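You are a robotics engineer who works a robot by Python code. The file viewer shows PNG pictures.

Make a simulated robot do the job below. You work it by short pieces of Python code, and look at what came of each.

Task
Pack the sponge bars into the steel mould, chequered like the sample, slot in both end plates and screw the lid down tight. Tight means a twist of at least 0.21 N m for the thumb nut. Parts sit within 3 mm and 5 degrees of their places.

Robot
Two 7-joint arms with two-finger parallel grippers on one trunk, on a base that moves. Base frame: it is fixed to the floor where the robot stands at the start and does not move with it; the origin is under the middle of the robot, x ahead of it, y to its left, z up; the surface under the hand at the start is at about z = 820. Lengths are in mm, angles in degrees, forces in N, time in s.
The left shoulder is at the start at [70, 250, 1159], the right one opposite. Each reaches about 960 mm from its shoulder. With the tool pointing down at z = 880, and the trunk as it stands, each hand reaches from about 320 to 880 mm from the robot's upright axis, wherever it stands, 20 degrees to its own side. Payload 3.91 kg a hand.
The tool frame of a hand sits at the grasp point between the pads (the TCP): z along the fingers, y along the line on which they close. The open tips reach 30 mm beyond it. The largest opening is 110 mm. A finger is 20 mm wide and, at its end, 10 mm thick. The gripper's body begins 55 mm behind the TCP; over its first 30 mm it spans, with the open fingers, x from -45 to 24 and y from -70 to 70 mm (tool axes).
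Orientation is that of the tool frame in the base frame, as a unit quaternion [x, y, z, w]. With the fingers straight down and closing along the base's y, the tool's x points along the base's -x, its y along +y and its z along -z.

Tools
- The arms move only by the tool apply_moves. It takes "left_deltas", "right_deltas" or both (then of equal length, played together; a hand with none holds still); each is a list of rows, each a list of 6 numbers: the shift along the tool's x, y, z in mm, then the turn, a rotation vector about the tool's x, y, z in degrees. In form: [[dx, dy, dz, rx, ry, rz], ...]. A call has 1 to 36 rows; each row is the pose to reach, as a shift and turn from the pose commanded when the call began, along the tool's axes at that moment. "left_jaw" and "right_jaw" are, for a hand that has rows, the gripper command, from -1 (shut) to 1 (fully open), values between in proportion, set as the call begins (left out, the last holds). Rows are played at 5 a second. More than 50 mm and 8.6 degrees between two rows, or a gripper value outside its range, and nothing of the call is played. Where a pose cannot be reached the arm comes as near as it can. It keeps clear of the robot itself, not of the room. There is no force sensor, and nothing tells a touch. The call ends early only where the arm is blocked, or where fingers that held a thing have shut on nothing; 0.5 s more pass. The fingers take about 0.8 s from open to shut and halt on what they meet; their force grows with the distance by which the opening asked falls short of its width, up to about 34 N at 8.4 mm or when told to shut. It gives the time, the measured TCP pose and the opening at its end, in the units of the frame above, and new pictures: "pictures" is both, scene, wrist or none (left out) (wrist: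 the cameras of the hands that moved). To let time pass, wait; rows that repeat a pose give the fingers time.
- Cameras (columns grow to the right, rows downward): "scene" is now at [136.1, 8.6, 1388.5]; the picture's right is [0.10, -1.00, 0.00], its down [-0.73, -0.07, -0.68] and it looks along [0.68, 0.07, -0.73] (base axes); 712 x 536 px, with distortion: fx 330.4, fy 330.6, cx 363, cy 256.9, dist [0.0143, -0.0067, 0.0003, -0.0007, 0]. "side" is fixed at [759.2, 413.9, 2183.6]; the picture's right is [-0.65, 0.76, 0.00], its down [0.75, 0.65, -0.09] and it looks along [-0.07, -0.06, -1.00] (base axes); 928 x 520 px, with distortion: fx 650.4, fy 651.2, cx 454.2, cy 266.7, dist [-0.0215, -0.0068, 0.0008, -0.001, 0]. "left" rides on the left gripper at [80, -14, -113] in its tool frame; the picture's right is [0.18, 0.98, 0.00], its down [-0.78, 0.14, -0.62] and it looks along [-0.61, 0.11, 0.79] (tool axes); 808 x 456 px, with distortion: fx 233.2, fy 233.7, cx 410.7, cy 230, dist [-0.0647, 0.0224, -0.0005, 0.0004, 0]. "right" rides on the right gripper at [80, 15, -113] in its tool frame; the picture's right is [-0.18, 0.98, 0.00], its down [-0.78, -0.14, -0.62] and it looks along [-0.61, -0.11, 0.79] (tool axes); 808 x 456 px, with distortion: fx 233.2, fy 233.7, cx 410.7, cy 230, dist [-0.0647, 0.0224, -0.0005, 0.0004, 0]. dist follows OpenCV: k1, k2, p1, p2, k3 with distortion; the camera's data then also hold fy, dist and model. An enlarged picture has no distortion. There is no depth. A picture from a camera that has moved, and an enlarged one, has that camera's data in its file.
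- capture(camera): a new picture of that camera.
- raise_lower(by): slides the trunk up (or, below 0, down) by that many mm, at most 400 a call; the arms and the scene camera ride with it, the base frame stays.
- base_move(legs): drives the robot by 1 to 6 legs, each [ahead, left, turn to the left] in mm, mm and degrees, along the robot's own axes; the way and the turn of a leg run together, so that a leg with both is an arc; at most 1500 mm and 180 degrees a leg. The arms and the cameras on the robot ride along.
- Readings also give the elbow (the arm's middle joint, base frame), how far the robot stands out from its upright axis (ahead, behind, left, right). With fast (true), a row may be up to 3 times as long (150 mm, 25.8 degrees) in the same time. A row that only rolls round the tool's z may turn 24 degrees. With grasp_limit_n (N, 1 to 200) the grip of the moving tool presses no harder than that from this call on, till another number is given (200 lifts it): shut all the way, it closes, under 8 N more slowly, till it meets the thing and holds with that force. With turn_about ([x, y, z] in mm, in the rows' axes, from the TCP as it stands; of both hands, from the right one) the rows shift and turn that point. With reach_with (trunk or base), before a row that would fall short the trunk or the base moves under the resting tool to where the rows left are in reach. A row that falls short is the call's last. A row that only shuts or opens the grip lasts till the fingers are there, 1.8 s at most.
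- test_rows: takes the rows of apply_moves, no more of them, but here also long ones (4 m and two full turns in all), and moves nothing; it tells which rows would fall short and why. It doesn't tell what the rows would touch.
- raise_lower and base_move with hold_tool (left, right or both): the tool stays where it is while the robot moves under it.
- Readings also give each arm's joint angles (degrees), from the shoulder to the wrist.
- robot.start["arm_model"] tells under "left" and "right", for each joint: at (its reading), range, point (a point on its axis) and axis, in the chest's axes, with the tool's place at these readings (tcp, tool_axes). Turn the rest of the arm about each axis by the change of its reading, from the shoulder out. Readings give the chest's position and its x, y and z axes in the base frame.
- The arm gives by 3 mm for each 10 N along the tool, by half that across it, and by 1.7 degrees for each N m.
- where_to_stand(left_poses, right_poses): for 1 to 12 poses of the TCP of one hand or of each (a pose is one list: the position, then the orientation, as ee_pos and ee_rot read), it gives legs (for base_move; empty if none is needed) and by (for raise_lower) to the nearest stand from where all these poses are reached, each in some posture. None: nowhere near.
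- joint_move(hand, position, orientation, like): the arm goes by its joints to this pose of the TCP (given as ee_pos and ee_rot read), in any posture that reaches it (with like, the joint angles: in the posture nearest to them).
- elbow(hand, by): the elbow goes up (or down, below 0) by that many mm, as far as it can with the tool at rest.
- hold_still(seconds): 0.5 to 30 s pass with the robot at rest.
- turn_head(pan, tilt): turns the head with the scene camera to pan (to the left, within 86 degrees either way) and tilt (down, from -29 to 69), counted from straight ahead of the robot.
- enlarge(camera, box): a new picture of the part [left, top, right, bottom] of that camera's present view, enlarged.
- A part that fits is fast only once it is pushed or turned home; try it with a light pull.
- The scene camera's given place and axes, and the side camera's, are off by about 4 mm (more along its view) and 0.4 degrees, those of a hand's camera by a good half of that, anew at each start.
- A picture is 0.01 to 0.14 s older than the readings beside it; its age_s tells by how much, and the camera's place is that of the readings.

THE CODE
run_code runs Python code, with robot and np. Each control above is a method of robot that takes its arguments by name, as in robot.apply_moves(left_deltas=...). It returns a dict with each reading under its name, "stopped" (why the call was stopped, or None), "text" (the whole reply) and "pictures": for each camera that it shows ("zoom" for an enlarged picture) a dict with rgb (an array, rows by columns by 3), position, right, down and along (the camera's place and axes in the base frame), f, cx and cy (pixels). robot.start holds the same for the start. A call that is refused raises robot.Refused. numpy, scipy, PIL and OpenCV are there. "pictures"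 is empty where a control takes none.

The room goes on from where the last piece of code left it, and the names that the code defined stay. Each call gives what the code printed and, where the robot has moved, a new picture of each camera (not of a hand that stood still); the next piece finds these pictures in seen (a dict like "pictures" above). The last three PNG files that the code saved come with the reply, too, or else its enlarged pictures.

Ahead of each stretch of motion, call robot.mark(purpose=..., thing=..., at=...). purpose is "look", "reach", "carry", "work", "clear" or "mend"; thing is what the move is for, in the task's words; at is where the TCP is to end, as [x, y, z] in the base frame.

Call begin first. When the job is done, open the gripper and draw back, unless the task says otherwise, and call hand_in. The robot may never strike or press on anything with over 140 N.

Request:
begin()

```text
The code runs in /workdir/runs/start0.
time: 0.0
left_ee_pos: [518.4, 308.5, 1172.3]
left_ee_rot: [0.0, 1.0, -0.001, -0.001]
left_grip_width: 109.8
left_joint angles: [99.0, 55.5, -69.1, 106.6, 104.0, -115.2, 55.1]
left_elbow: [305.4, 568.0, 1204.2]
right_ee_pos: [626.8, -163.6, 1098.0]
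right_ee_rot: [0.0, 1.0, 0.0, 0.0]
right_grip_width: 110.1
right_joint angles: [85.8, 30.7, -63.6, 89.8, -94.2, 114.1, -122.7]
right_elbow: [424.3, -438.7, 1141.0]
trunk travel left (down, up): [-594.0, 346.0]
robot x, y, heading: [-0.7, 0.7, -0.1]
stands out: [683.0, 290.0, 651.0, 523.0]
chest position: [4.3, 0.3, 1159.5]
chest axes: [[1.0, 0.0, -0.0041], [0.0, 1.0, -0.0006], [0.0041, 0.0006, 1.0]]
head pan, tilt: [5.5, 46.8]
at 0 s; pictures: scene, right, left, side
```

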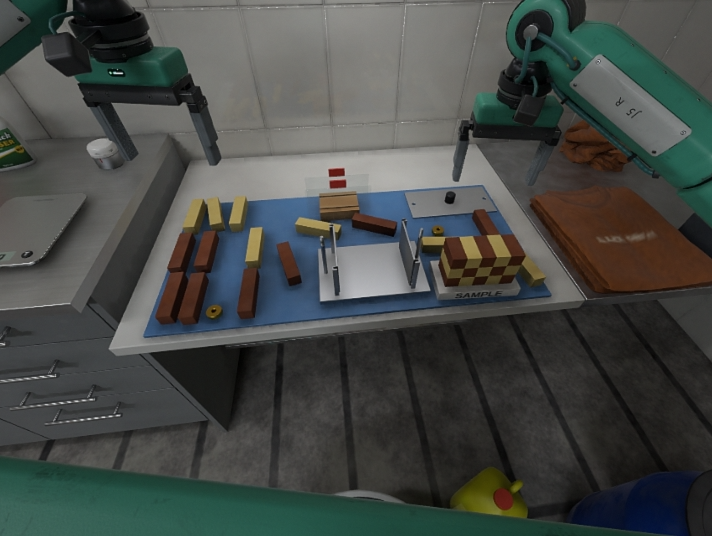

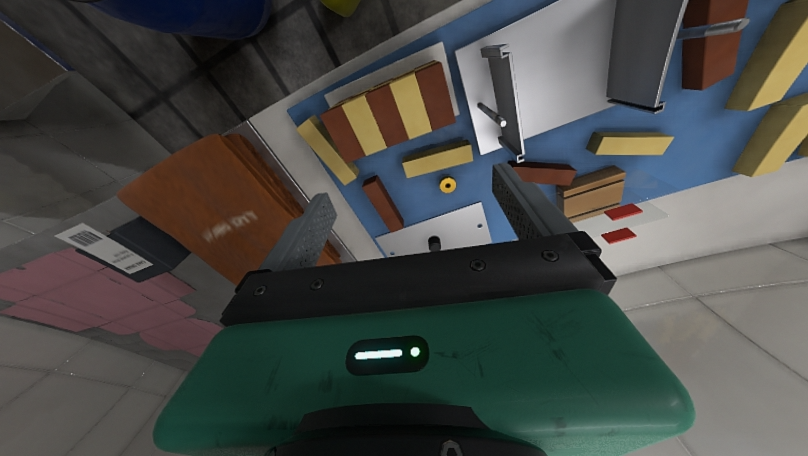

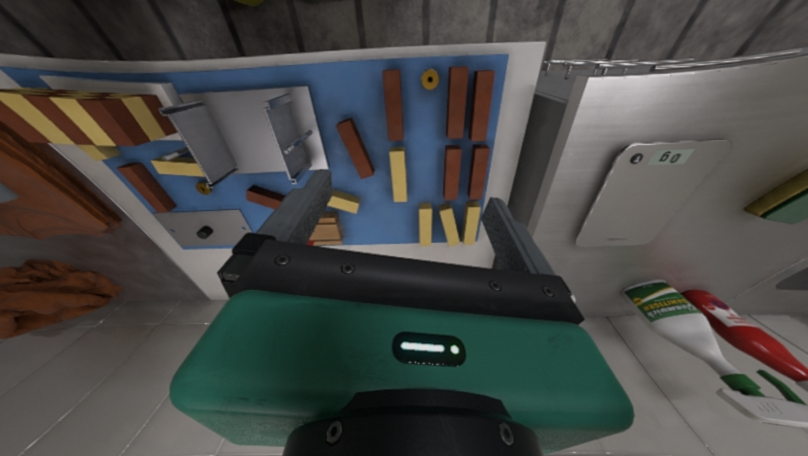

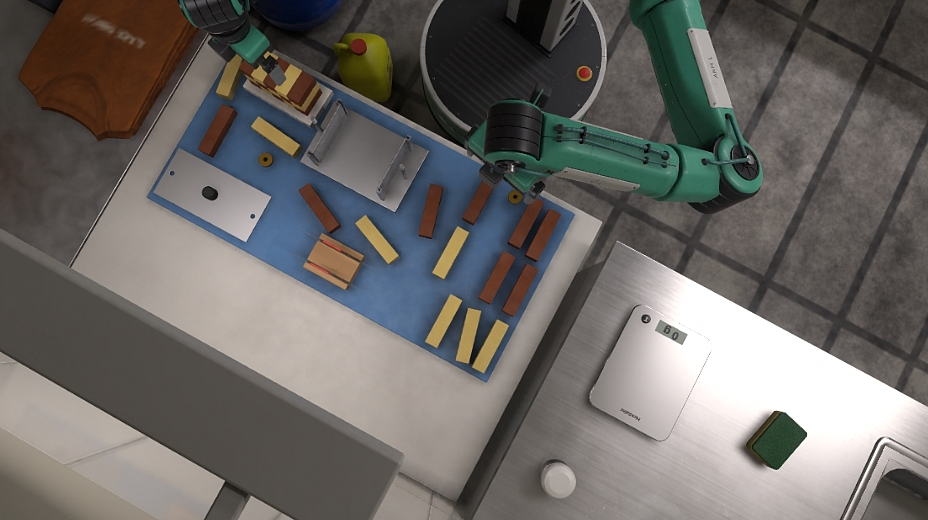

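```python
from PIL import Image
import cv2, json
def save(p,name): Image.fromarray(p['rgb']).save(name)
def zoom(cam,box,name):
    r=robot.enlarge(camera=cam,box=box); p=r['pictures']['zoom']; save(p,name); return p
Z={}
Z['s_mould']=zoom('scene',[300,200,450,313],'a.png')
Z['s_sample']=zoom('scene',[410,200,560,313],'b.png')
Z['s_plates']=zoom('scene',[280,150,400,240],'c.png')
print({k:(v if k!='rgb' else v.shape) for k,v in Z['s_mould'].items()})
print(robot.start.keys())
print({k:(v if k!='rgb' else v.shape) for k,v in robot.start['pictures']['scene'].items()})
print(robot.start['arm_model'])
```

```text
{'position': array([ 136.1,    8.6, 1388.5]), 'right': array([ 9.660e-02, -9.953e-01,  2.000e-04]), 'down': array([-0.728 , -0.0708, -0.6819]), 'along': array([ 0.6787,  0.0657, -0.7314]), 'f': 1569.3, 'cx': 298.7, 'cy': 271.1, 'age_s': 0.037, 'rgb': (539, 712, 3)}
dict_keys(['stopped', 'text', 'time', 'left_ee_pos', 'left_ee_rot', 'left_grip_width', 'left_joint angles', 'left_elbow', 'right_ee_pos', 'right_ee_rot', 'right_grip_width', 'right_joint angles', 'right_elbow', 'trunk travel left (down, up)', 'robot x, y, heading', 'stands out', 'chest position', 'chest axes', 'head pan, tilt', 'pictures', 'arm_model'])
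{'position': array([ 136.1,    8.6, 1388.5]), 'right': array([ 9.660e-02, -9.953e-01,  2.000e-04]), 'down': array([-0.728 , -0.0708, -0.6819]), 'along': array([ 0.6787,  0.0657, -0.7314]), 'f': 330.4, 'cx': 363.0, 'cy': 256.9, 'fy': 330.6, 'dist': array([ 0.0143, -0.0067,  0.0003, -0.0007,  0.    ]), 'model': 'radial', 'age_s': 0.037, 'rgb': (536, 712, 3)}
{'left': {'at': [99.01, 55.54, -69.09, 106.58, 103.96, -115.23, 55.09], 'range': [[-66.0, 170.0], [-23.0, 147.0], [-147.0, 147.0], [2.0, 144.0], [-164.0, 164.0], [-115.0, 115.0], [-172.0, 172.0]], 'point': [[65.2, 173.7, 0.7], [65.2, 249.3, 0.8], [132.3, 348.2, 11.7], [302.7, 568.5, 46.8], [378.3, 493.4, 102.2], [507.7, 306.7, 210.3], [508.1, 306.7, 155.3]], 'axis': [[0.0, -1.0, -0.0006], [-0.1606, -0.0006, 0.987], [-0.5585, -0.8244, -0.0914], [0.4405, -0.2014, -0.8749], [-0.5143, 0.7422, -0.4298], [-0.8204, -0.5718, -0.0057], [-0.0069, -0.0001, 1.0]], 'slides': [False, False, False, False, False, False, False], 'tcp': [509.0, 306.7, 20.3], 'tool_axes': [[-1.0, 0.0006, -0.0069], [0.0006, 1.0, 0.0001], [0.0069, 0.0001, -1.0]]}, 'right': {'at': [85.83, 30.73, -63.58, 89.79, -94.19, 114.14, -122.7], 'range': [[-66.0, 170.0], [-23.0, 147.0], [-147.0, 147.0], [2.0, 144.0], [-164.0, 164.0], [-115.0, 115.0], [-172.0, 172.0]], 'point': [[65.2, -175.1, 0.5], [65.2, -250.7, 0.5], [168.1, -312.0, -6.7], [418.0, -439.7, -15.0], [493.1, -359.1, 32.7], [616.5, -165.9, 136.5], [616.9, -165.9, 81.6]], 'axis': [[0.0, -1.0, -0.0006], [-0.0686, 0.0006, -0.9976], [0.8576, -0.511, -0.0593], [-0.1655, -0.3831, 0.9088], [0.4902, 0.7677, 0.4128], [-0.8414, 0.5403, -0.0057], [0.0072, 0.0005, -1.0]], 'slides': [False, False, False, False, False, False, False], 'tcp': [617.8, -165.8, -53.4], 'tool_axes': [[-1.0, 0.0, -0.0072], [0.0, 1.0, 0.0005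], [0.0072, 0.0005, -1.0]]}}
at 0 s; pictures: a.png, b.png, c.png
```

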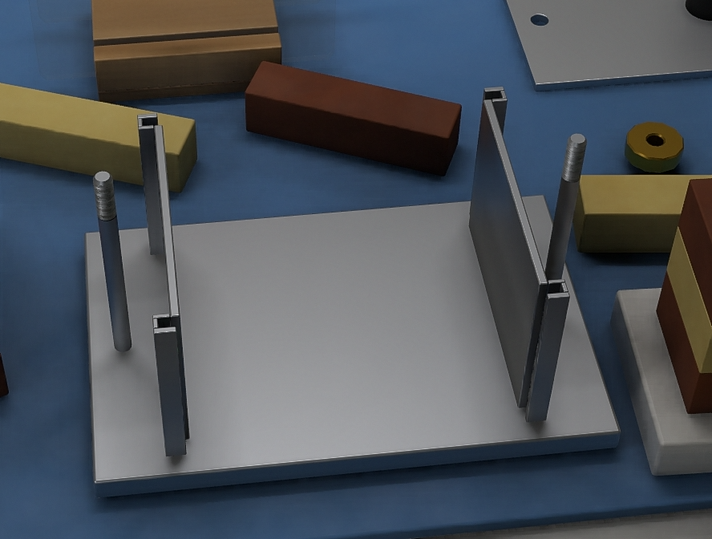

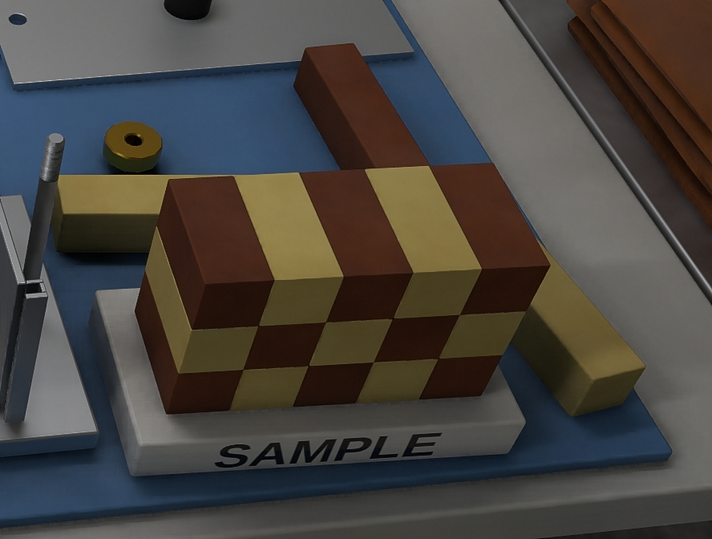

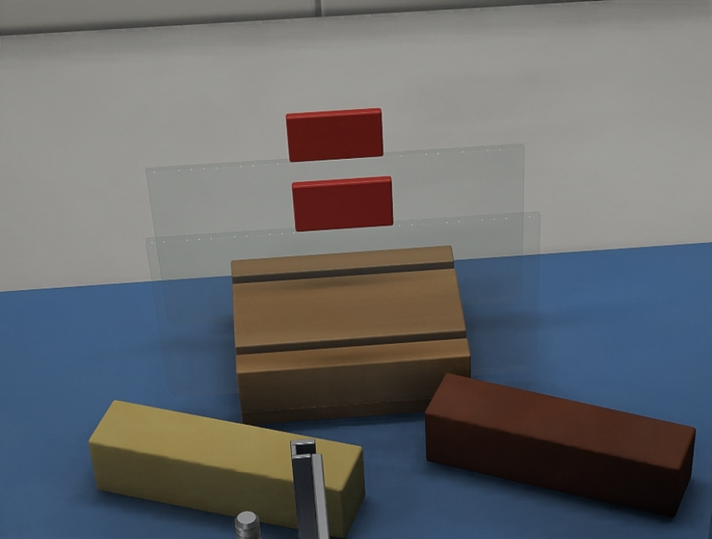

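```python
Z['o_mould']=zoom('side',[280,90,450,220],'a.png')
Z['o_lid']=zoom('side',[140,130,300,250],'b.png')
Z['o_plates']=zoom('side',[270,190,420,300],'c.png')
for k in ['o_mould','o_lid','o_plates']: print({kk:(v if kk!='rgb' else v.shape) for kk,v in Z[k].items()})
```

```text
{'position': array([ 759.2,  413.9, 2183.6]), 'right': array([-0.6537,  0.7567,  0.    ]), 'down': array([ 0.7534,  0.6508, -0.0942]), 'along': array([-0.0713, -0.0616, -0.9955]), 'f': 2584.8, 'cx': 819.2, 'cy': 703.7, 'age_s': 0.042, 'rgb': (518, 928, 3)}
{'position': array([ 759.2,  413.9, 2183.6]), 'right': array([-0.6537,  0.7567,  0.    ]), 'down': array([ 0.7534,  0.6508, -0.0942]), 'along': array([-0.0713, -0.0616, -0.9955]), 'f': 2792.1, 'cx': 1473.0, 'cy': 590.2, 'age_s': 0.042, 'rgb': (518, 928, 3)}
{'position': array([ 759.2,  413.9, 2183.6]), 'right': array([-0.6537,  0.7567,  0.    ]), 'down': array([ 0.7534,  0.6508, -0.0942]), 'along': array([-0.0713, -0.0616, -0.9955]), 'f': 3063.4, 'cx': 978.7, 'cy': 361.7, 'age_s': 0.042, 'rgb': (518, 928, 3)}
at 0 s; pictures: a.png, b.png, c.png
```

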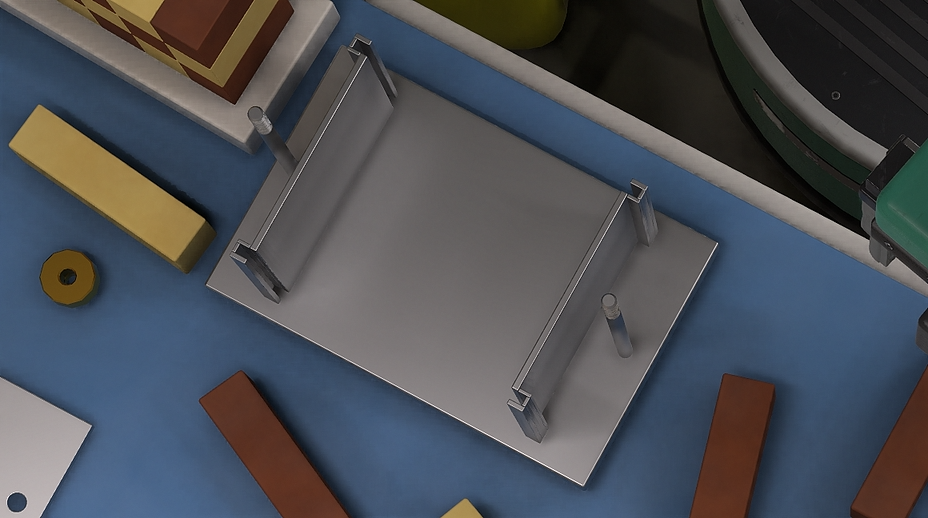

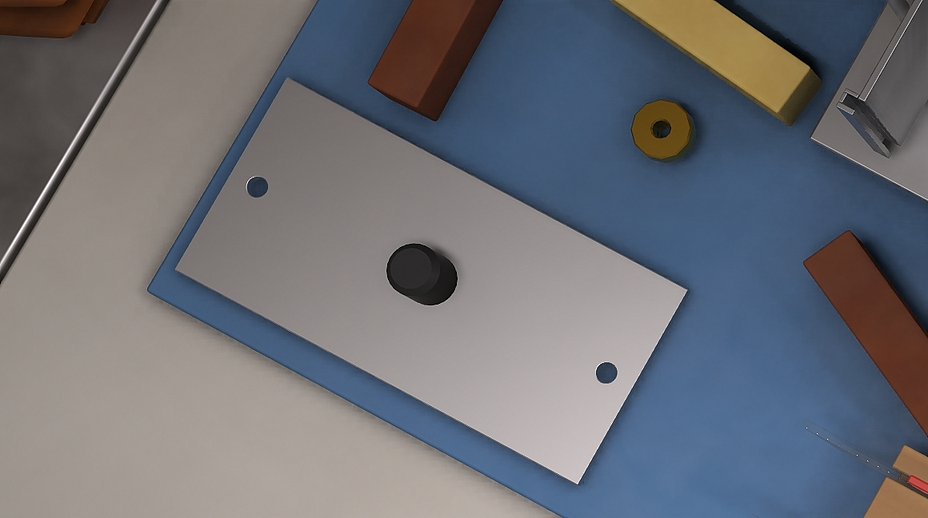

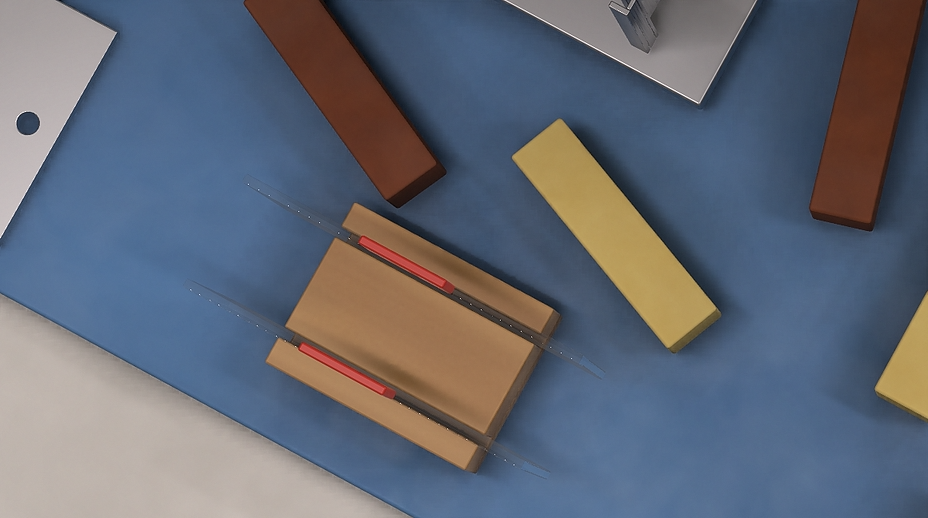

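```python
Z['r_mould']=zoom('right',[440,0,720,180],'a.png')
Z['l_mould']=zoom('left',[150,70,350,200],'b.png')
Z['r_nut']=zoom('right',[360,150,540,260],'c.png')
for k in ['r_mould','l_mould','r_nut']: print({kk:(v if kk!='rgb' else v.shape) for kk,v in Z[k].items()})
```

```text
{'position': array([ 545.1, -149.6, 1213.8]), 'right': array([ 0.1784,  0.984 , -0.001 ]), 'down': array([ 0.7763, -0.1402,  0.6147]), 'along': array([ 0.6047, -0.1104, -0.7888]), 'f': 559.3, 'cx': -17.4, 'cy': 575.4, 'age_s': 0.034, 'rgb': (455, 808, 3)}
{'position': array([ 439.2,  292.4, 1286.8]), 'right': array([-1.765e-01,  9.843e-01, -7.000e-04]), 'down': array([0.7773, 0.1398, 0.6134]), 'along': array([ 0.6039,  0.1078, -0.7897]), 'f': 777.5, 'cx': 962.0, 'cy': 555.5, 'age_s': 0.017, 'rgb': (455, 808, 3)}
{'position': array([ 545.1, -149.6, 1213.8]), 'right': array([ 0.1784,  0.984 , -0.001 ]), 'down': array([ 0.7763, -0.1402,  0.6147]), 'along': array([ 0.6047, -0.1104, -0.7888]), 'f': 946.1, 'cx': 239.3, 'cy': 331.4, 'age_s': 0.034, 'rgb': (455, 808, 3)}
at 0 s; pictures: a.png, b.png, c.png
```

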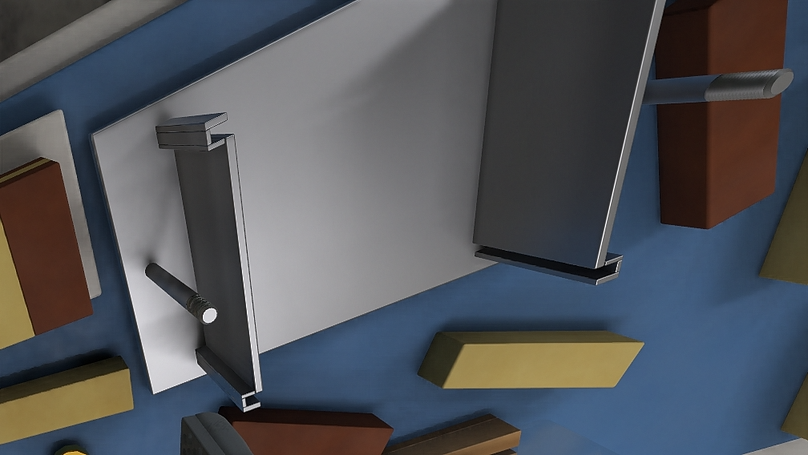

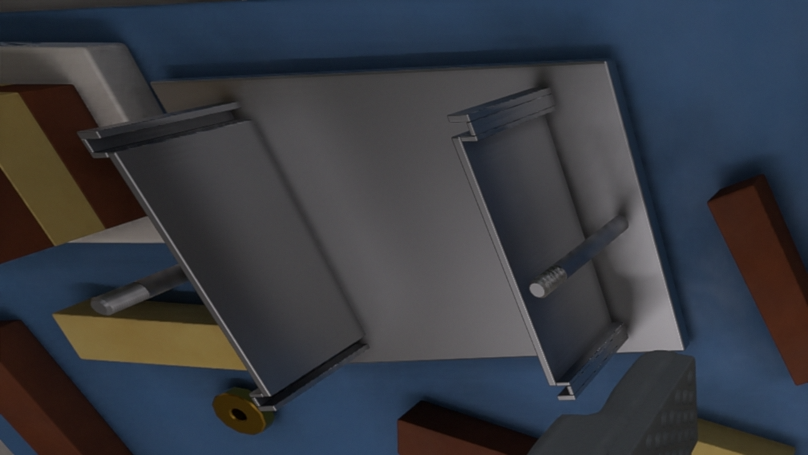

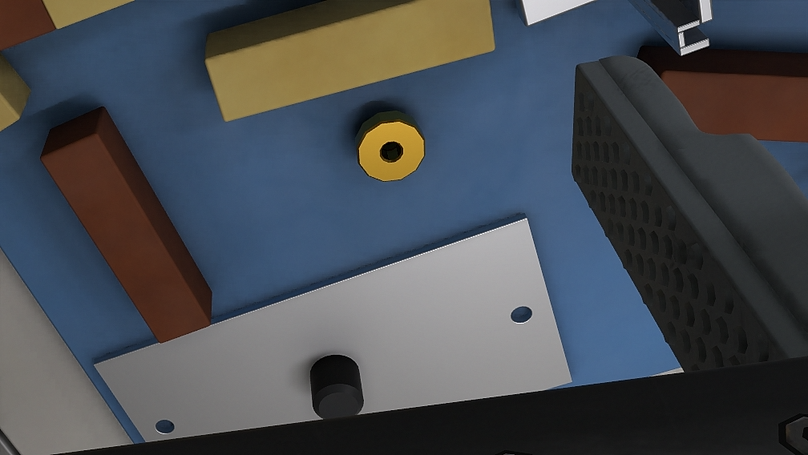

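```python
import time
from scipy.spatial.transform import Rotation as Rot
from scipy.optimize import least_squares
np.set_printoptions(precision=2,suppress=True,linewidth=160)
def camR(p):
    M=np.array([p['right'],p['down'],p['along']]).T
    U,S,Vt=np.linalg.svd(M); return U@Vt
def Kmat(p): return np.array([[p['f'],0,p['cx']],[0,p.get('fy',p['f']),p['cy']],[0,0,1.]])
def normpt(p,u,v):
    if 'dist' in p and p['dist'] is not None:
        q=cv2.undistortPointsIter(np.array([[[u,v]]],float),Kmat(p),np.array(p['dist'],float),None,None,(cv2.TERM_CRITERIA_COUNT|cv2.TERM_CRITERIA_EPS,100,1e-9))[0,0]
        return np.array([q[0],q[1],1.])
    return np.array([(u-p['cx'])/p['f'],(v-p['cy'])/p.get('fy',p['f']),1.])
def ray(p,u,v):
    d=camR(p)@normpt(p,u,v); return np.array(p['position'],float),d/np.linalg.norm(d)
def onz(p,u,v,z):
    o,d=ray(p,u,v); return o+d*(z-o[2])/d[2]
def proj(p,X):
    X=np.atleast_2d(np.array(X,float)); C=(X-p['position'])@camR(p)
    if 'dist' in p and p['dist'] is not None:
        return cv2.projectPoints(C,np.zeros(3),np.zeros(3),Kmat(p),np.array(p['dist'],float))[0][:,0]
    return np.c_[C[:,0]/C[:,2]*p['f']+p['cx'],C[:,1]/C[:,2]*p.get('fy',p['f'])+p['cy']]
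def tri(obs):
    A=np.zeros((3,3));b=np.zeros(3);rs=[ray(*o) for o in obs]
    for o,d in rs:
        M=np.eye(3)-np.outer(d,d);A+=M;b+=M@o
    X=np.linalg.solve(A,b)
    return X,np.array([np.linalg.norm(np.cross(X-o,d)) for o,d in rs])
S,O,R_,L_=Z['s_mould'],Z['o_mould'],Z['r_mould'],Z['l_mould']
F={
'studL':[(S,102,176),(O,609,300),(R_,782,82),(L_,537,290)],
'studR':[(S,577,138),(O,255,113),(R_,209,315),(L_,101,305)],
'baseNL':[(S,96,483),(O,718,243),(L_,607,62)],
'baseFL':[(S,86,234),(O,583,485),(L_,683,349)],
'baseFR':[(S,544,196),(O,206,285),(R_,154,393)],
'baseNR':[(S,619,431),(R_,91,134)],
'lidholeL':[(S,540,19),(Z['o_lid'],606.5,373),(Z['r_nut'],521,314)],
'lidholeR':[(Z['o_lid'],257,186.5),(Z['r_nut'],165,427)],
'nutR':[(S,654,139),(Z['o_lid'],661,129),(Z['r_nut'],391,151.5),(L_,238,414)],
'knob':[(Z['o_lid'],410,267),(Z['r_nut'],339,404)],
'postNL':[(S,165,323),(O,637,190),(L_,462,125)],
'postFL':[(S,148,121),(O,519,401),(L_,566,391),(R_,608,271)],
'postFR':[(S,495,94),(O,240,251),(L_,264,403),(R_,250,402)],
'postNR':[(S,557,288),(O,360,46),(L_,96,142),(R_,216,139)],
}
for k,v in F.items(): print(k,*tri(v))
```

```text
studL [584.85 131.56 950.8 ] [1.43 3.65 5.19 0.62]
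studR [628.24 -61.23 947.72] [2.86 3.36 4.9  0.46]
baseNL [511.98 130.45 843.16] [0.47 0.81 0.84]
baseFL [655.69 161.66 843.22] [1.19 1.31 1.99]
baseFR [703.83 -59.86 840.64] [2.63 3.13 5.13]
baseNR [554.12 -91.79 849.92] [3.54 3.54]
lidholeL [857.75 -60.21 831.28] [3.   1.5  3.99]
lidholeR [ 903.83 -257.84  824.26] [0.03 0.03]
nutR [ 748.96 -117.94  842.74] [3.71 2.62 4.48 1.17]
knob [ 880.75 -159.64  850.8 ] [1.78 1.78]
postNL [532.72  99.28 924.95] [0.68 1.06 1.49]
postFL [648.49 125.49 924.08] [1.89 3.77 0.38 4.84]
postFR [683.38 -29.01 922.69] [2.43 3.14 0.16 4.35]
postNR [565.87 -54.69 923.41] [2.27 2.88 0.67 4.09]
at 0 s; pictures: none, as the robot has not moved
```

```python
import pickle, os
SZ={'scene':(712,536),'side':(928,520),'left':(808,456),'right':(808,456)}
def mosaic(cam,box,k=5):
    W,H=SZ[cam]; tw,th=W/k,H/k
    nx=max(1,int(np.ceil((box[2]-box[0])/(tw*0.94)))); ny=max(1,int(np.ceil((box[3]-box[1])/(th*0.94))))
    xs=np.linspace(box[0],box[2]-tw,nx) if nx>1 else [np.clip((box[0]+box[2]-tw)/2,0,W-tw)]
    ys=np.linspace(box[1],box[3]-th,ny) if ny>1 else [np.clip((box[1]+box[3]-th)/2,0,H-th)]
    T=[]
    for y in ys:
        for x in xs:
            r=robot.enlarge(camera=cam,box=[int(x),int(y),int(min(W,x+tw)),int(min(H,y+th))]); T.append(r['pictures']['zoom'])
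    f=robot.start['pictures'][cam]['f']*k
    ext=np.array([[-t['cx']/t['f'],-t['cy']/t['f'],(t['rgb'].shape[1]-t['cx'])/t['f'],(t['rgb'].shape[0]-t['cy'])/t['f']] for t in T])
    x0,y0=ext[:,0].min(),ext[:,1].min();x1,y1=ext[:,2].max(),ext[:,3].max()
    w,h=int((x1-x0)*f),int((y1-y0)*f); cx,cy=-x0*f,-y0*f
    acc=np.zeros((h,w,3),np.float32);wt=np.zeros((h,w),np.float32)
    for t in T:
        s=f/t['f']; M=np.array([[s,0,cx-s*t['cx']],[0,s,cy-s*t['cy']]])
        hh,ww=t['rgb'].shape[:2]
        wy=np.minimum(np.arange(hh),np.arange(hh)[::-1])/hh; wx=np.minimum(np.arange(ww),np.arange(ww)[::-1])/ww
        m=cv2.warpAffine((np.outer(wy,wx)**2).astype(np.float32),M,(w,h))
        acc+=cv2.warpAffine(t['rgb'].astype(np.float32),M,(w,h),flags=cv2.INTER_CUBIC,borderMode=cv2.BORDER_REPLICATE)*m[...,None]; wt+=m
    rgb=np.clip(acc/np.maximum(wt,1e-20)[...,None],0,255).astype(np.uint8)
    p={k_:T[0][k_] for k_ in ['position','right','down','along']}; p.update(f=f,cx=cx,cy=cy,rgb=rgb,cam=cam)
    p['reply']={a:b for a,b in r.items() if a!='pictures'}
    return p
t0=time.time()
M0={}
M0['scene']=mosaic('scene',[130,155,565,345],6)
M0['side']=mosaic('side',[140,35,590,390],5)
M0['left']=mosaic('left',[0,45,600,330],5)
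M0['right']=mosaic('right',[215,0,808,330],5)
print(time.time()-t0,{k:v['rgb'].shape for k,v in M0.items()})
print(M0['left']['reply'])
pickle.dump(M0,open('M0.pkl','wb'))
for k in M0: save(M0[k],f'M0_{k}.jpg')
```

```text
47.347580671310425 {'scene': (1142, 2602, 3), 'side': (1785, 2273, 3), 'left': (1493, 3108, 3), 'right': (1727, 3079, 3)}
{'stopped': None, 'text': '4.74 times; it has an f, cx and cy of its own', '4.74 times; it has an f, cx and cy of its own': ''}
at 0 s; pictures: 064_zoom.png, 065_zoom.png, 066_zoom.png
```

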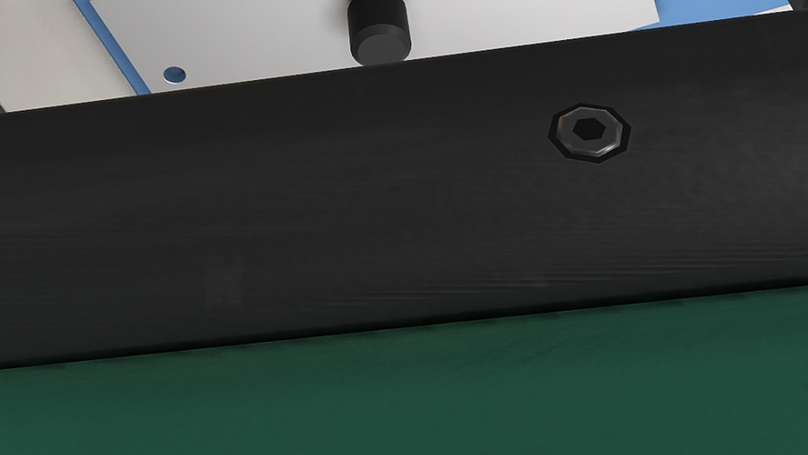

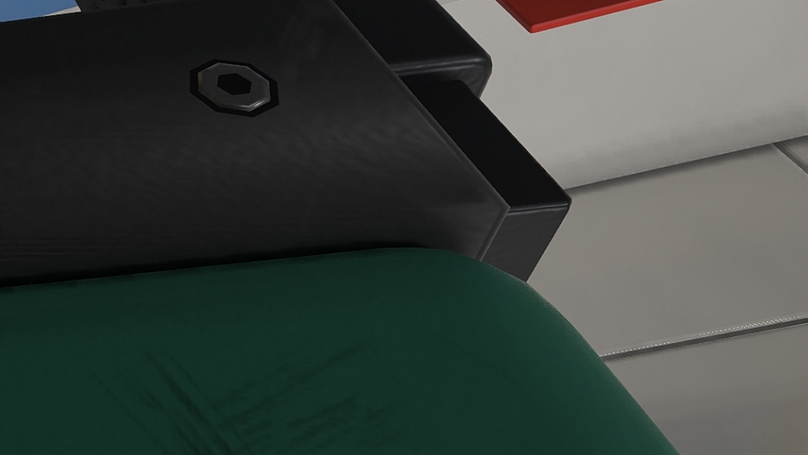

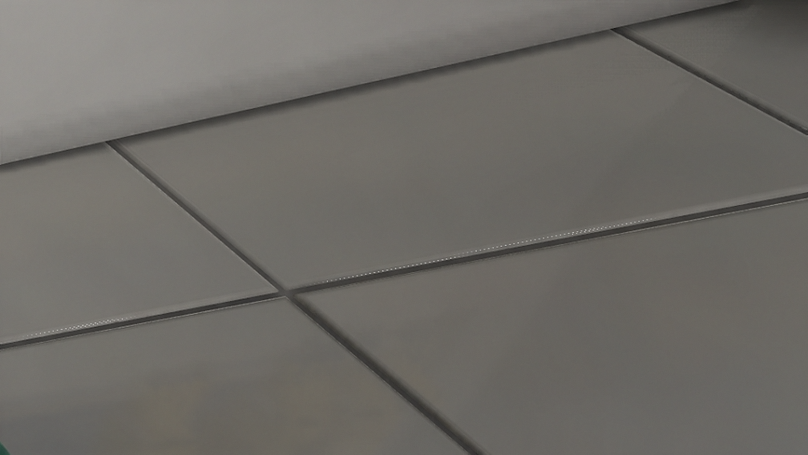

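View /workdir/runs/start0/M0_scene.jpg

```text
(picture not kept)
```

View /workdir/runs/start0/M0_side.jpg

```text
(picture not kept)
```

View /workdir/runs/start0/M0_left.jpg

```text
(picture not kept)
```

View /workdir/runs/start0/M0_right.jpg

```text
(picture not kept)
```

```python
sc={'scene':2602/2576,'side':2273/2175,'left':3108/2576,'right':3079/2576}
PK={'scene':dict(studL=(1133,489),studR=(1728,441),baseNL=(1124,873),baseNR=(1779,806),baseFL=(1113,561),baseFR=(1686,513),
 holeL=(1680,294),holeR=(2097,261),lidNL=(1676,375),lidNR=(2174,334),lidFL=(1623,226),lidFR=(2084,191),nutL=(496,926),nutR=(1824,443),knob=(1901,231),
 matNL=(82,1074),matNR=(2497,831),matFR=(2089,180),
 sf0=(1868,493),sf1=(1950,489),sf2=(2031,485),sf3=(2113,481),sf4=(2193,477),sf5=(2274,473),sn0=(1912,625),sn1=(1999,620),sn2=(2086,615),sn3=(2173,610),sn4=(2258,605),sn5=(2344,600),
 B1NL=(151,964),B1NR=(238,960),B1FR=(317,696),B1FL=(239,701),B2NL=(284,965),B2NR=(372,961),B2FR=(442,699),B2FL=(362,704),
 B3NL=(221,674),B3NR=(300,669),B3FR=(366,463),B3FL=(297,468),B4NL=(377,661),B4NR=(455,656),B4FR=(507,452),B4FL=(437,457),
 Y1NL=(312,434),Y1NR=(384,429),Y1FR=(435,263),Y1FL=(371,267),Y2NL=(473,418),Y2NR=(543,404),Y2FR=(519,252),Y2FL=(456,265),
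 Y3NL=(584,412),Y3NR=(654,407),Y3FR=(684,246),Y3FL=(621,250),Y4NL=(681,635),Y4NR=(757,630),Y4FR=(781,431),Y4FL=(712,436),
 B5NL=(633,931),B5NR=(720,926),B5FR=(750,672),B5FL=(673,678),B6NL=(930,739),B6NR=(1007,714),B6FR=(934,515),B6FL=(865,535),
 Y5FL=(976,411),Y5FR=(1002,372),Y5NR=(1250,419),Y5NL=(1232,461),B7FL=(1313,384),B7FR=(1333,345),B7NR=(1582,401),B7NL=(1566,443),
 B8FL=(2039,329),B8FR=(2099,323),Y7NL=(2398,744),Y7NR=(2462,728),
 t1TL=(1179,154),t1TR=(1278,148),t2TL=(1173,85),t2TR=(1268,80),t1BL=(1183,203),t1BR=(1280,196),t2BL=(1177,133),t2BR=(1270,127)),
'side':dict(studL=(1268,632),studR=(841,406),baseNL=(1398,563),baseFL=(1236,854),baseFR=(782,612),holeL=(554,875),holeR=(165,667),
 lidNL=(644,783),lidFL=(522,999),lidNR=(199,545),lidFR=(74,760),nutL=(1811,782),nutR=(614,603),knob=(334,757),matNL=(2099,864),matFL=(1675,1669),matFR=(42,781),
 B1NL=(2033,867),B1NR=(1977,838),B1FR=(1862,1061),B1FL=(1919,1090),B2NL=(1951,808),B2FR=(1778,1000),B2FL=(1835,1030),
 B3NL=(1924,1131),B3NR=(1868,1101),B3FR=(1750,1325),B3FL=(1806,1355),B4NL=(1813,1071),B4NR=(1757,1042),B4FR=(1638,1264),B4FL=(1694,1294),
 Y1NL=(1782,1398),Y1NR=(1726,1368),Y1FR=(1606,1595),Y1FL=(1662,1626),Y2NL=(1649,1328),Y2NR=(1586,1313),Y2FR=(1527,1565),Y2FL=(1589,1580),
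 Y3NL=(1558,1277),Y3NR=(1502,1248),Y3FR=(1380,1474),Y3FL=(1437,1504),Y4NL=(1591,953),Y4NR=(1535,923),Y4FR=(1415,1144),Y4FL=(1471,1174),
 B5FR=(1558,881),B5FL=(1614,911),B6NL=(1467,732),B6NR=(1405,719),B6FR=(1349,963),B6FL=(1411,977),
 Y5NR=(1046,909),Y5NL=(1094,870),Y5FL=(1253,1064),Y5FR=(1205,1104),B7NR=(773,751),B7NL=(824,715),B7FL=(970,917),B7FR=(918,953),
 Y6NR=(544,444),Y6NL=(580,395),Y6FL=(780,539),Y6FR=(743,589),B8FR=(288,551),B8NR=(406,335),B8NL=(461,360),B8FL=(344,578),Y7FR=(375,281),Y7FL=(432,302),
 sf0=(772,337),sf1=(714,297),sf2=(657,263),sf3=(600,229),sf4=(544,196),sn0=(847,210),sn1=(790,177),sn2=(734,144),
 t1TR=(892,993),t1TL=(980,1040),t2TR=(830,1102),t2TL=(919,1148)),
'left':dict(studL=(1218,470),studR=(678,490),baseNL=(1305,187),baseFL=(1401,545),baseNR=(740,213),holeL=(1035,793),holeR=(713,805),lidNL=(1015,714),nutL=(1830,163),nutR=(846,625),
 matNL=(2168,46),matNR=(94,151),matFR=(759,885),matFL=(2025,848),
 B1NL=(2107,122),B1NR=(2025,124),B1FR=(2000,429),B1FL=(2064,427),B2NL=(1993,107),B2NR=(1913,109),B2FR=(1901,418),B2FL=(1966,416),
 B5NL=(1702,121),B5NR=(1626,124),B5FR=(1654,429),B5FL=(1716,427),B3NL=(2080,459),B3NR=(2017,461),B3FR=(1992,674),B3FL=(2045,672),
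 B4NL=(1959,463),B4NR=(1896,465),B4FR=(1887,677),B4FL=(1940,675),Y4NL=(1721,473),Y4NR=(1660,475),Y4FR=(1679,685),Y4FL=(1731,683),
 Y3NL=(1835,713),Y3NR=(1784,714),Y3FR=(1787,868),Y3FL=(1832,866),Y1NL=(2038,706),Y1NR=(1986,708),Y1FR=(1967,862),Y1FL=(2013,861),
 Y2NL=(1916,713),Y2NR=(1867,724),Y2FR=(1906,868),Y2FL=(1950,860),B6NR=(1431,361),B6NL=(1491,337),B6FR=(1541,589),B6FL=(1593,573),
 sf0=(551,438),sf1=(472,438),sf2=(394,438),sf3=(316,438),sf4=(238,438),sf5=(161,437),sn0=(411,251),sn1=(323,250),sn2=(236,250),sn3=(149,249),sn4=(62,249),
 T_mp=(1413,553),T_mm=(1417,660),T_pp=(2079,663),T_pm=(2040,752),T_s0=(1204,927),T_s1=(1484,960),T_s2=(2101,1033),T_s3=(2331,1061)),
'right':dict(studL=(2262,148),studR=(1265,552),baseNR=(1060,238),baseFR=(1168,689),holeL=(1161,987),holeR=(793,1104),lidNL=(1166,888),lidFL=(1213,1056),lidNR=(721,1039),
 nutR=(1027,820),knob=(972,1080),matNR=(334,491),sf0=(1062,549),sf1=(962,587),sf2=(865,624),sf3=(770,659),sf4=(682,693),sf5=(597,725),sn0=(1003,286),sn2=(779,385),sn3=(674,431),sn4=(575,475),sn5=(481,517),
 Y6NL=(836,731),Y6NR=(855,788),Y6FR=(1133,714),Y6FL=(1126,644),Y5NL=(1712,602),Y5NR=(1672,679),Y5FR=(1973,676),Y5FL=(2024,599),
 B8NR=(665,826),B8NL=(720,804),B8FR=(789,1017),B8FL=(839,998),Y7NR=(379,575),Y7NL=(438,534),Y7FR=(593,818),Y7FL=(643,785),
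 t1TR=(1750,963),t1TL=(1885,924),t2TR=(1733,1064),t2TL=(1856,1030),t1BR=(1709,927),t1BL=(1836,889),t2BR=(1696,1026),t2BL=(1813,994),
 T_mp=(518,849),T_mm=(560,943),T_pp=(1218,730),T_pm=(1213,841),T_s0=(221,1266),T_s1=(472,1236),T_s2=(1152,1153),T_s3=(1466,1115))}
PK={c:{k:(np.array(v)+0.5)*sc[c]-0.5 for k,v in d.items()} for c,d in PK.items()}
def Rz(a): return Rot.from_euler('z',a,degrees=True).as_matrix()
def rv(v): return Rot.from_rotvec(np.radians(v)).as_matrix()
BARS=['B%d'%i for i in range(1,9)]+['Y%d'%i for i in range(1,8)]
P={}
for c in M0: P['c_'+c]=np.zeros(6)
P['mould']=np.array([607.6,35.3,12.7]); P['base']=np.array([73.,114,842]); P['stud']=np.array([99.,950])
P['lid']=np.array([880,-159,12.7]); P['lidd']=np.array([55,115,828.,851]); P['matz']=np.array([825.]); P['bar']=np.array([55,14,853.]); P['nutz']=np.array([840.]);P['sz']=np.array([930.])
P['tool']=np.array([9.,15,-50,55,30])
def lp(pose,u,v,z): 
    a=np.radians(pose[2]); return np.array([pose[0]+u*np.cos(a)-v*np.sin(a),pose[1]+u*np.sin(a)+v*np.cos(a),z])
sg={'N':-1,'F':1,'L':1,'R':-1}
names=set(k for d in PK.values() for k in d)
def init(k,z): return np.mean([onz(M0[c],*PK[c][k],z) for c in PK if k in PK[c]],0)
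for b in BARS:
    q={k:init(b+k,853) for k in ['NL','NR','FL','FR']}; c=np.mean(list(q.values()),0); d=q['FL']+q['FR']-q['NL']-q['NR']
    P[b]=np.array([c[0],c[1],np.degrees(np.arctan2(d[1],d[0]))])
for k in names:
    if k[:3]=='mat': P[k]=init(k,825)[:2]
    if k[:3]=='nut': P[k]=init(k,840)[:2]
    if k[:2] in('sf','sn'): P[k]=init(k,930)[:2]
    if k[:2] in('t1','t2'): P[k]=init(k,930)
def point(P,k):
    if k[:4]=='stud': return lp(P['mould'],0,sg[k[4]]*P['stud'][0],P['stud'][1])
    if k[:4]=='base': return lp(P['mould'],sg[k[4]]*P['base'][0],sg[k[5]]*P['base'][1],P['base'][2])
    if k[:4]=='hole': return lp(P['lid'],0,sg[k[4]]*P['stud'][0],P['lidd'][2])
    if k[:3]=='lid': return lp(P['lid'],sg[k[3]]*P['lidd'][0],sg[k[4]]*P['lidd'][1],P['lidd'][2])
    if k=='knob': return lp(P['lid'],0,0,P['lidd'][3])
    if k[:3]=='mat': return np.r_[P[k],P['matz']]
    if k[:3]=='nut': return np.r_[P[k],P['nutz']]
    if k[:2] in('sf','sn'): return np.r_[P[k],P['sz']]
    if k[:2] in('t1','t2'): return P[k]
    return lp(P[k[:2]],sg[k[2]]*P['bar'][0],sg[k[3]]*P['bar'][1],P['bar'][2])
def toolpt(P,k,w=110):
    t=P['tool']
    if k[2]=='s': return np.array([t[1],[-t[3],-t[4],t[4],t[3]][int(k[3])],t[2]])
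    return np.array([t[0]*(1 if k[3]=='p' else -1),w/2*(1 if k[2]=='p' else -1),30])
def corr(p,d):
    R=rv(d[3:])@camR(p); q=dict(p); q['position']=np.array(p['position'])+d[:3]; q['right'],q['down'],q['along']=R.T; return q
T0={h:(np.array(robot.start[h+'_ee_pos']),Rot.from_quat(robot.start[h+'_ee_rot']).as_matrix()) for h in('left','right')}
def solve(P,keys,fun,**kw):
    x0=np.concatenate([P[k] for k in keys]); ix=np.cumsum([0]+[len(P[k]) for k in keys])
    def un(x):
        Q=dict(P)
        for i,k in enumerate(keys): Q[k]=x[ix[i]:ix[i+1]]
        return Q
    s=least_squares(lambda x:fun(un(x+x0)),np.zeros_like(x0),**kw)
    sd=np.sqrt(np.abs(np.diag(np.linalg.pinv(s.jac.T@s.jac))))
    return un(s.x+x0),{k:sd[ix[i]:ix[i+1]] for i,k in enumerate(keys)},s
def res0(P,rep=False):
    r=[]
    for c in PK:
        q=corr(M0[c],P['c_'+c]); ks=list(PK[c])
        X=[T0[c][0]+T0[c][1]@toolpt(P,k) if k[:2]=='T_' else point(P,k) for k in ks]
        e=proj(q,X)-np.array([PK[c][k] for k in ks]); w=np.array([4. if k[:2]=='T_' else 1.5 for k in ks])
        r.append((e/w[:,None]).ravel())
        if rep: print(c,np.sqrt((e**2).mean()),{k:ee.round(1) for k,ee in zip(ks,e) if np.abs(ee).max()>3.5})
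        s=(4,.4) if c in('scene','side') else (2.5,.25)
        r.append(P['c_'+c]/np.repeat(s,3))
    return np.concatenate(r)
P,SD,s=solve(P,list(P),res0,loss='soft_l1')
res0(P,True)
for k in P:
    if k[:2] not in('sf','sn') or k[2] in '05': print(k,P[k],SD[k])
```

```text
scene 1.0662663932628635 {'B1NR': array([ 1.5, -5.4]), 't2TL': array([-0.4,  3.5])}
side 0.9392548642187087 {'sf0': array([-0.3, -6.4])}
left 1.436350420394848 {'B1NR': array([9.7, 3.1]), 'B2NR': array([6.7, 2.2]), 'B5NL': array([-3.6,  0.5])}
right 1.3840666615709745 {'Y6NL': array([-0.9, -7.5]), 'B8NL': array([ 2. , -4.2]), 'Y7NL': array([-4.6, -5. ])}
c_scene [-1.54 -1.48 -0.67 -0.22  0.24  0.1 ] [0.71 0.79 0.74 0.04 0.06 0.06]
c_side [-0.17 -1.27 -3.65  0.03  0.04 -0.05] [2.5  2.06 1.4  0.09 0.11 0.06]
c_left [-0.71  1.38 -1.13  0.01  0.01  0.04] [0.38 0.26 0.54 0.04 0.07 0.05]
c_right [ 7.11  0.7  -6.61 -0.11 -0.03  0.02] [0.39 0.24 0.54 0.06 0.08 0.06]
mould [608.34  33.87  12.49] [0.46 0.26 0.08]
base [ 74.01 114.22 836.46] [0.22 0.21 0.87]
stud [ 98.99 943.67] [0.18 0.72]
lid [ 879.31 -158.07   12.84] [0.75 0.52 0.11]
lidd [ 54.52 113.7  827.83 853.87] [0.25 0.27 0.92 1.17]
matz [823.] [0.99]
bar [ 54.65  13.58 850.33] [0.09 0.06 0.82]
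nutz [839.38] [0.98]
sz [931.04] [0.74]
tool [  9.4   22.82 -62.71  45.25  24.83] [0.24 0.86 0.85 0.68 0.39]
B1 [491.61 427.41  13.25] [0.6  0.48 0.2 ]
B2 [494.83 383.82  12.59] [0.58 0.44 0.21]
B3 [610.11 464.79  12.74] [0.66 0.52 0.2 ]
B4 [621.6  411.84  12.71] [0.64 0.46 0.2 ]
B5 [518.18 278.39  12.43] [0.53 0.35 0.23]
B6 [605.45 218.08  27.91] [0.55 0.32 0.22]
B7 [752.8   38.05  76.85] [0.64 0.39 0.29]
B8 [ 770.11 -238.78   14.47] [0.71 0.58 0.27]
Y1 [737.   492.61  12.8 ] [0.79 0.57 0.22]
Y2 [750.38 444.63  27.11] [0.76 0.52 0.22]
Y3 [760.49 387.3   12.6 ] [0.74 0.47 0.23]
Y4 [645.07 306.53  12.48] [0.6  0.37 0.21]
Y5 [724.22 173.35  80.27] [0.61 0.37 0.19]
Y6 [ 699.42 -132.75   95.49] [0.65 0.43 0.35]
Y7 [ 656.42 -300.1    21.76] [0.62 0.64 0.27]
t1TL [787.62 150.64 934.2 ] [0.71 0.53 0.93]
sf0 [ 623.44 -110.85] [0.49 0.41]
t2TL [836.15 161.28 933.9 ] [0.77 0.53 0.96]
nutR [ 749.71 -119.26] [0.75 0.53]
matNL [409.01 449.74] [0.67 0.63]
nutL [466.79 331.09] [0.62 0.51]
t2BL [835.04 160.81 913.27] [1.22 0.89 1.2 ]
sf5 [ 647.5  -248.39] [0.56 0.52]
matNR [ 586.35 -349.15] [0.64 0.8 ]
sn5 [ 589.01 -258.55] [0.53 0.52]
sn0 [ 564.93 -121.14] [0.45 0.34]
t1BR [795.22 111.6  913.51] [1.18 0.83 1.27]
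t1BL [786.46 150.15 913.09] [1.05 0.83 1.16]
matFR [ 974.55 -262.9 ] [1.04 0.86]
matFL [797.91 536.15] [1.   0.79]
t1TR [796.23 111.67 934.9 ] [0.71 0.48 0.88]
t2TR [845.18 122.48 934.7 ] [0.77 0.51 0.91]
t2BR [843.62 122.3  913.54] [1.36 0.87 1.29]
at 0 s; pictures: none, as the robot has not moved
```

```python
C0={c:corr(M0[c],P['c_'+c]) for c in M0}
def tom(X,pose=None):
    pose=P['mould'] if pose is None else pose
    return Rz(-pose[2])@(np.array(X)-[pose[0],pose[1],0])
def D(c,u,v): return (C0[c],(u+.5)*sc[c]-.5,(v+.5)*sc[c]-.5)
for n,o in dict(RinBotFar=[D('scene',1592,551),D('left',1004,529)],RinBotNear=[D('scene',1654,777),D('left',863,261)],
   RinTopFar=[D('right',1356,684),D('left',886,600),D('side',837,567)],RinTopNear=[D('right',1308,236),D('left',694,301),D('side',973,336),D('scene',1681,624)],
   LinTopFar=[D('right',1940,470),D('left',1236,589),D('side',1150,737),D('scene',1209,426)],LinTopNear=[D('left',1114,282),D('side',1282,501),D('scene',1229,663)]).items():
    X,e=tri(o);print(n,tom(X),e)
print(tom(onz(*D('right',1726,425),836.5)))
def rect(p,O,U,V,ur,vr,s=10,grid=5,gain=1.0,lab=True):
    # picture: right = U axis value increasing from ur[0] to ur[1]; down = V from vr[0] to vr[1]
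    w=int(abs(ur[1]-ur[0])*s);h=int(abs(vr[1]-vr[0])*s)
    su,sv=np.sign(ur[1]-ur[0]),np.sign(vr[1]-vr[0])
    uu,vv=np.meshgrid(ur[0]+su*np.arange(w)/s,vr[0]+sv*np.arange(h)/s)
    X=np.array(O,float)+uu[...,None]*np.array(U)+vv[...,None]*np.array(V)
    q=proj(p,X.reshape(-1,3)).reshape(h,w,2).astype(np.float32)
    im=cv2.remap(p['rgb'],q[...,0],q[...,1],cv2.INTER_CUBIC)
    im=np.clip(im.astype(np.float32)*gain,0,255).astype(np.uint8)
    if grid:
        ov=im.copy()
        for u in np.arange(np.ceil(min(ur)/grid)*grid,max(ur),grid):
            x=int(round((u-ur[0])*su*s));cv2.line(ov,(x,0),(x,h),(0,255,0),1)
        for v in np.arange(np.ceil(min(vr)/grid)*grid,max(vr),grid):
            y=int(round((v-vr[0])*sv*s));cv2.line(ov,(0,y),(w,y),(0,255,0),1)
        im=cv2.addWeighted(im,.7,ov,.3,0)
        if lab:
            for u in np.arange(np.ceil(min(ur)/grid)*grid,max(ur),grid): cv2.putText(im,'%g'%u,(int((u-ur[0])*su*s)+1,10),0,.35,(255,255,0),1)
            for v in np.arange(np.ceil(min(vr)/grid)*grid,max(vr),grid): cv2.putText(im,'%g'%v,(0,int((v-vr[0])*sv*s)-2),0,.35,(0,255,255),1)
    return im
def topview(p,pose,z,vr,ur,**k):
    R=Rz(pose[2]); return rect(p,[pose[0],pose[1],z],R[:,1],R[:,0],(max(vr),min(vr)),(max(ur),min(ur)),**k)
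def put(im,name): Image.fromarray(im).save(name)
rows=[]
for c in ['scene','side','left','right']:
    rows.append(np.hstack([topview(C0[c],P['mould'],918.5,(sv*66,sv*91),(su*48,su*73),s=12,gain=1.3) for su in(1,-1) for sv in(1,-1)]))
put(np.vstack(rows),'a.png')
```

```text
RinBotFar [ 57.13 -73.29 837.99] [0.9 0.9]
RinBotNear [-56.39 -73.08 838.35] [0.32 0.32]
RinTopFar [ 56.04 -74.23 919.01] [0.77 1.15 1.43]
RinTopNear [-56.62 -73.28 919.05] [0.36 0.41 0.89 0.43]
LinTopFar [ 56.76  73.06 918.38] [0.47 0.37 0.28 0.45]
LinTopNear [-56.22  73.05 918.42] [0.07 0.17 0.11]
[ 57.29  73.94 836.5 ]
at 0 s; pictures: a.png
```

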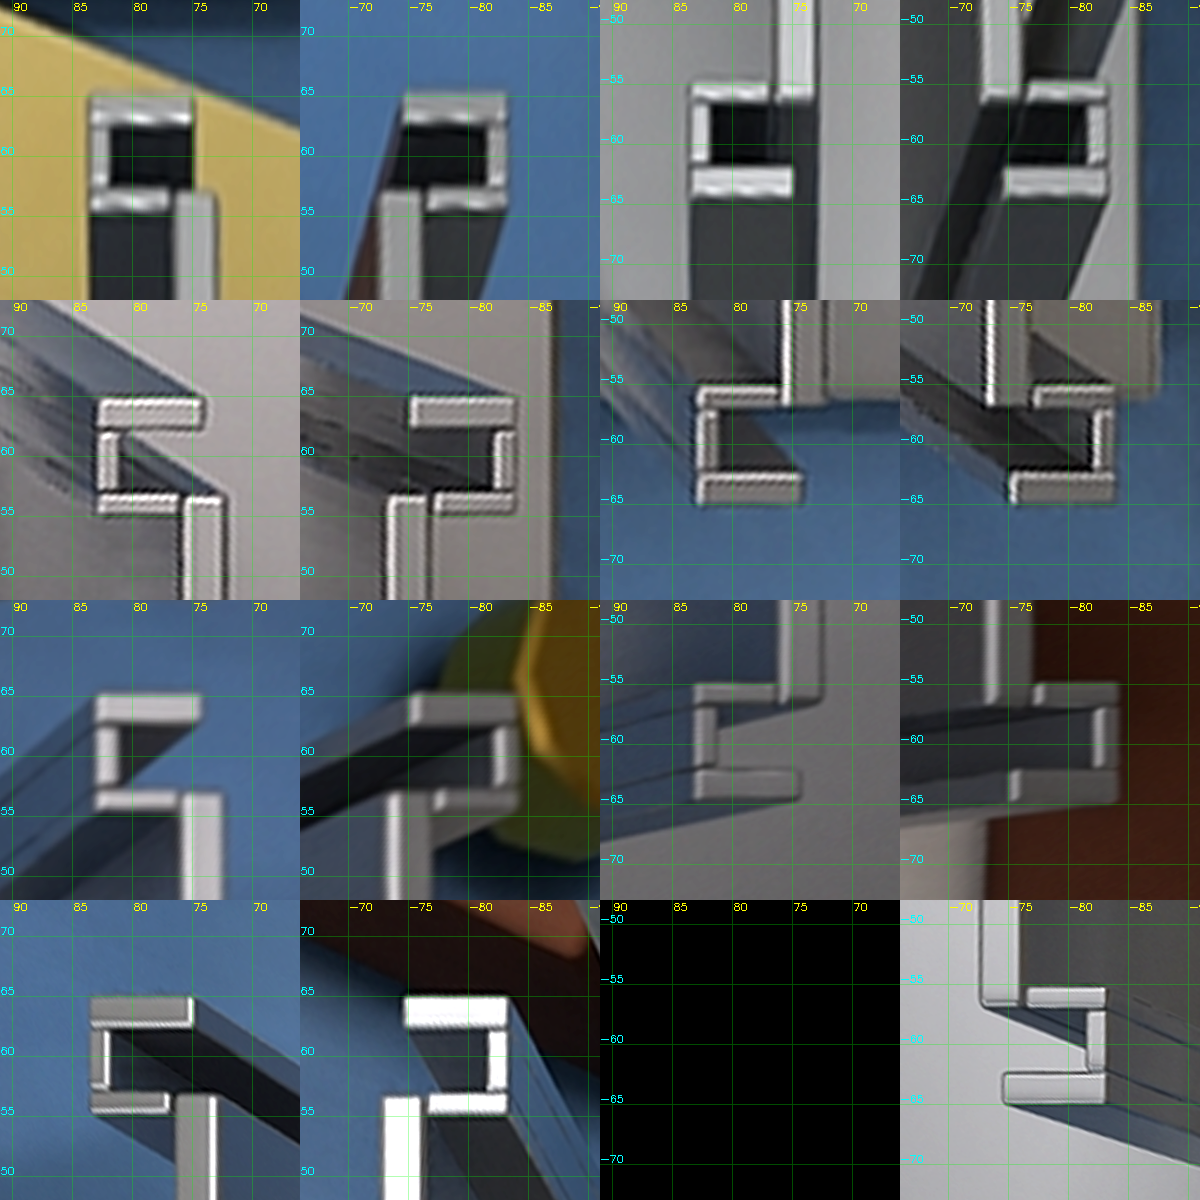

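```python
def intool(h,p,u,v,axis,val,T=None):
    T=T0[h] if T is None else T
    o,d=ray(p,u,v); o=T[1].T@(o-T[0]); d=T[1].T@d
    return o+d*(val-o[axis])/d[axis]
for uv in [(1135,843),(995,1028),(2385,997),(2495,1185)]: print('rail',intool('left',*D('left',*uv),0,22.8))
for uv in [(1413,553),(1392,548),(1352,548),(1296,622),(1248,628),(1180,705),(1092,812)]: print('finger',intool('left',*D('left',*uv),0,9.4),intool('left',*D('left',*uv),0,10.5))
for uv in [(1045,815),(1172,828),(980,888),(913,985)]: print('carriage',intool('left',*D('left',*uv),0,14))
for h in T0: print(h,T0[h][1].T@(C0[h]['position']-T0[h][0]))
Z['gR']=zoom('scene',[430,50,590,195],'a.png')
Z['gL']=zoom('scene',[30,10,240,175],'b.png')
q=corr(Z['gR'],P['c_scene'])
im=rect(q,T0['right'][0]+T0['right'][1]@[10,0,0],T0['right'][1][:,1],T0['right'][1][:,2],(90,-90),(-130,40),s=5,grid=10,gain=1.6);put(im,'c.png')
```

```text
rail [ 22.8  -53.67 -54.95]
rail [ 22.8  -53.56 -73.21]
rail [ 22.8   55.06 -54.28]
rail [ 22.8   53.53 -73.05]
finger [  9.4  -55.19  30.2 ] [ 10.5  -54.57  27.97]
finger [  9.4  -58.55  30.74] [ 10.5  -57.88  28.5 ]
finger [  9.4  -63.96  28.52] [ 10.5  -63.19  26.32]
finger [  9.4  -63.71   4.25] [ 10.5  -62.95   2.42]
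finger [  9.4  -68.61   0.91] [ 10.5  -67.77  -0.87]
finger [  9.4  -68.81 -17.99] [ 10.5  -67.97 -19.47]
finger [  9.4  -68.47 -37.78] [ 10.5  -67.64 -38.95]
carriage [ 14.   -68.46 -43.89]
carriage [ 14.   -57.55 -43.43]
carriage [ 14.   -68.35 -53.64]
carriage [ 14.   -67.   -64.07]
left [  80.14  -14.95 -113.18]
right [  74.59   14.7  -109.19]
at 0 s; pictures: a.png, b.png, c.png
```

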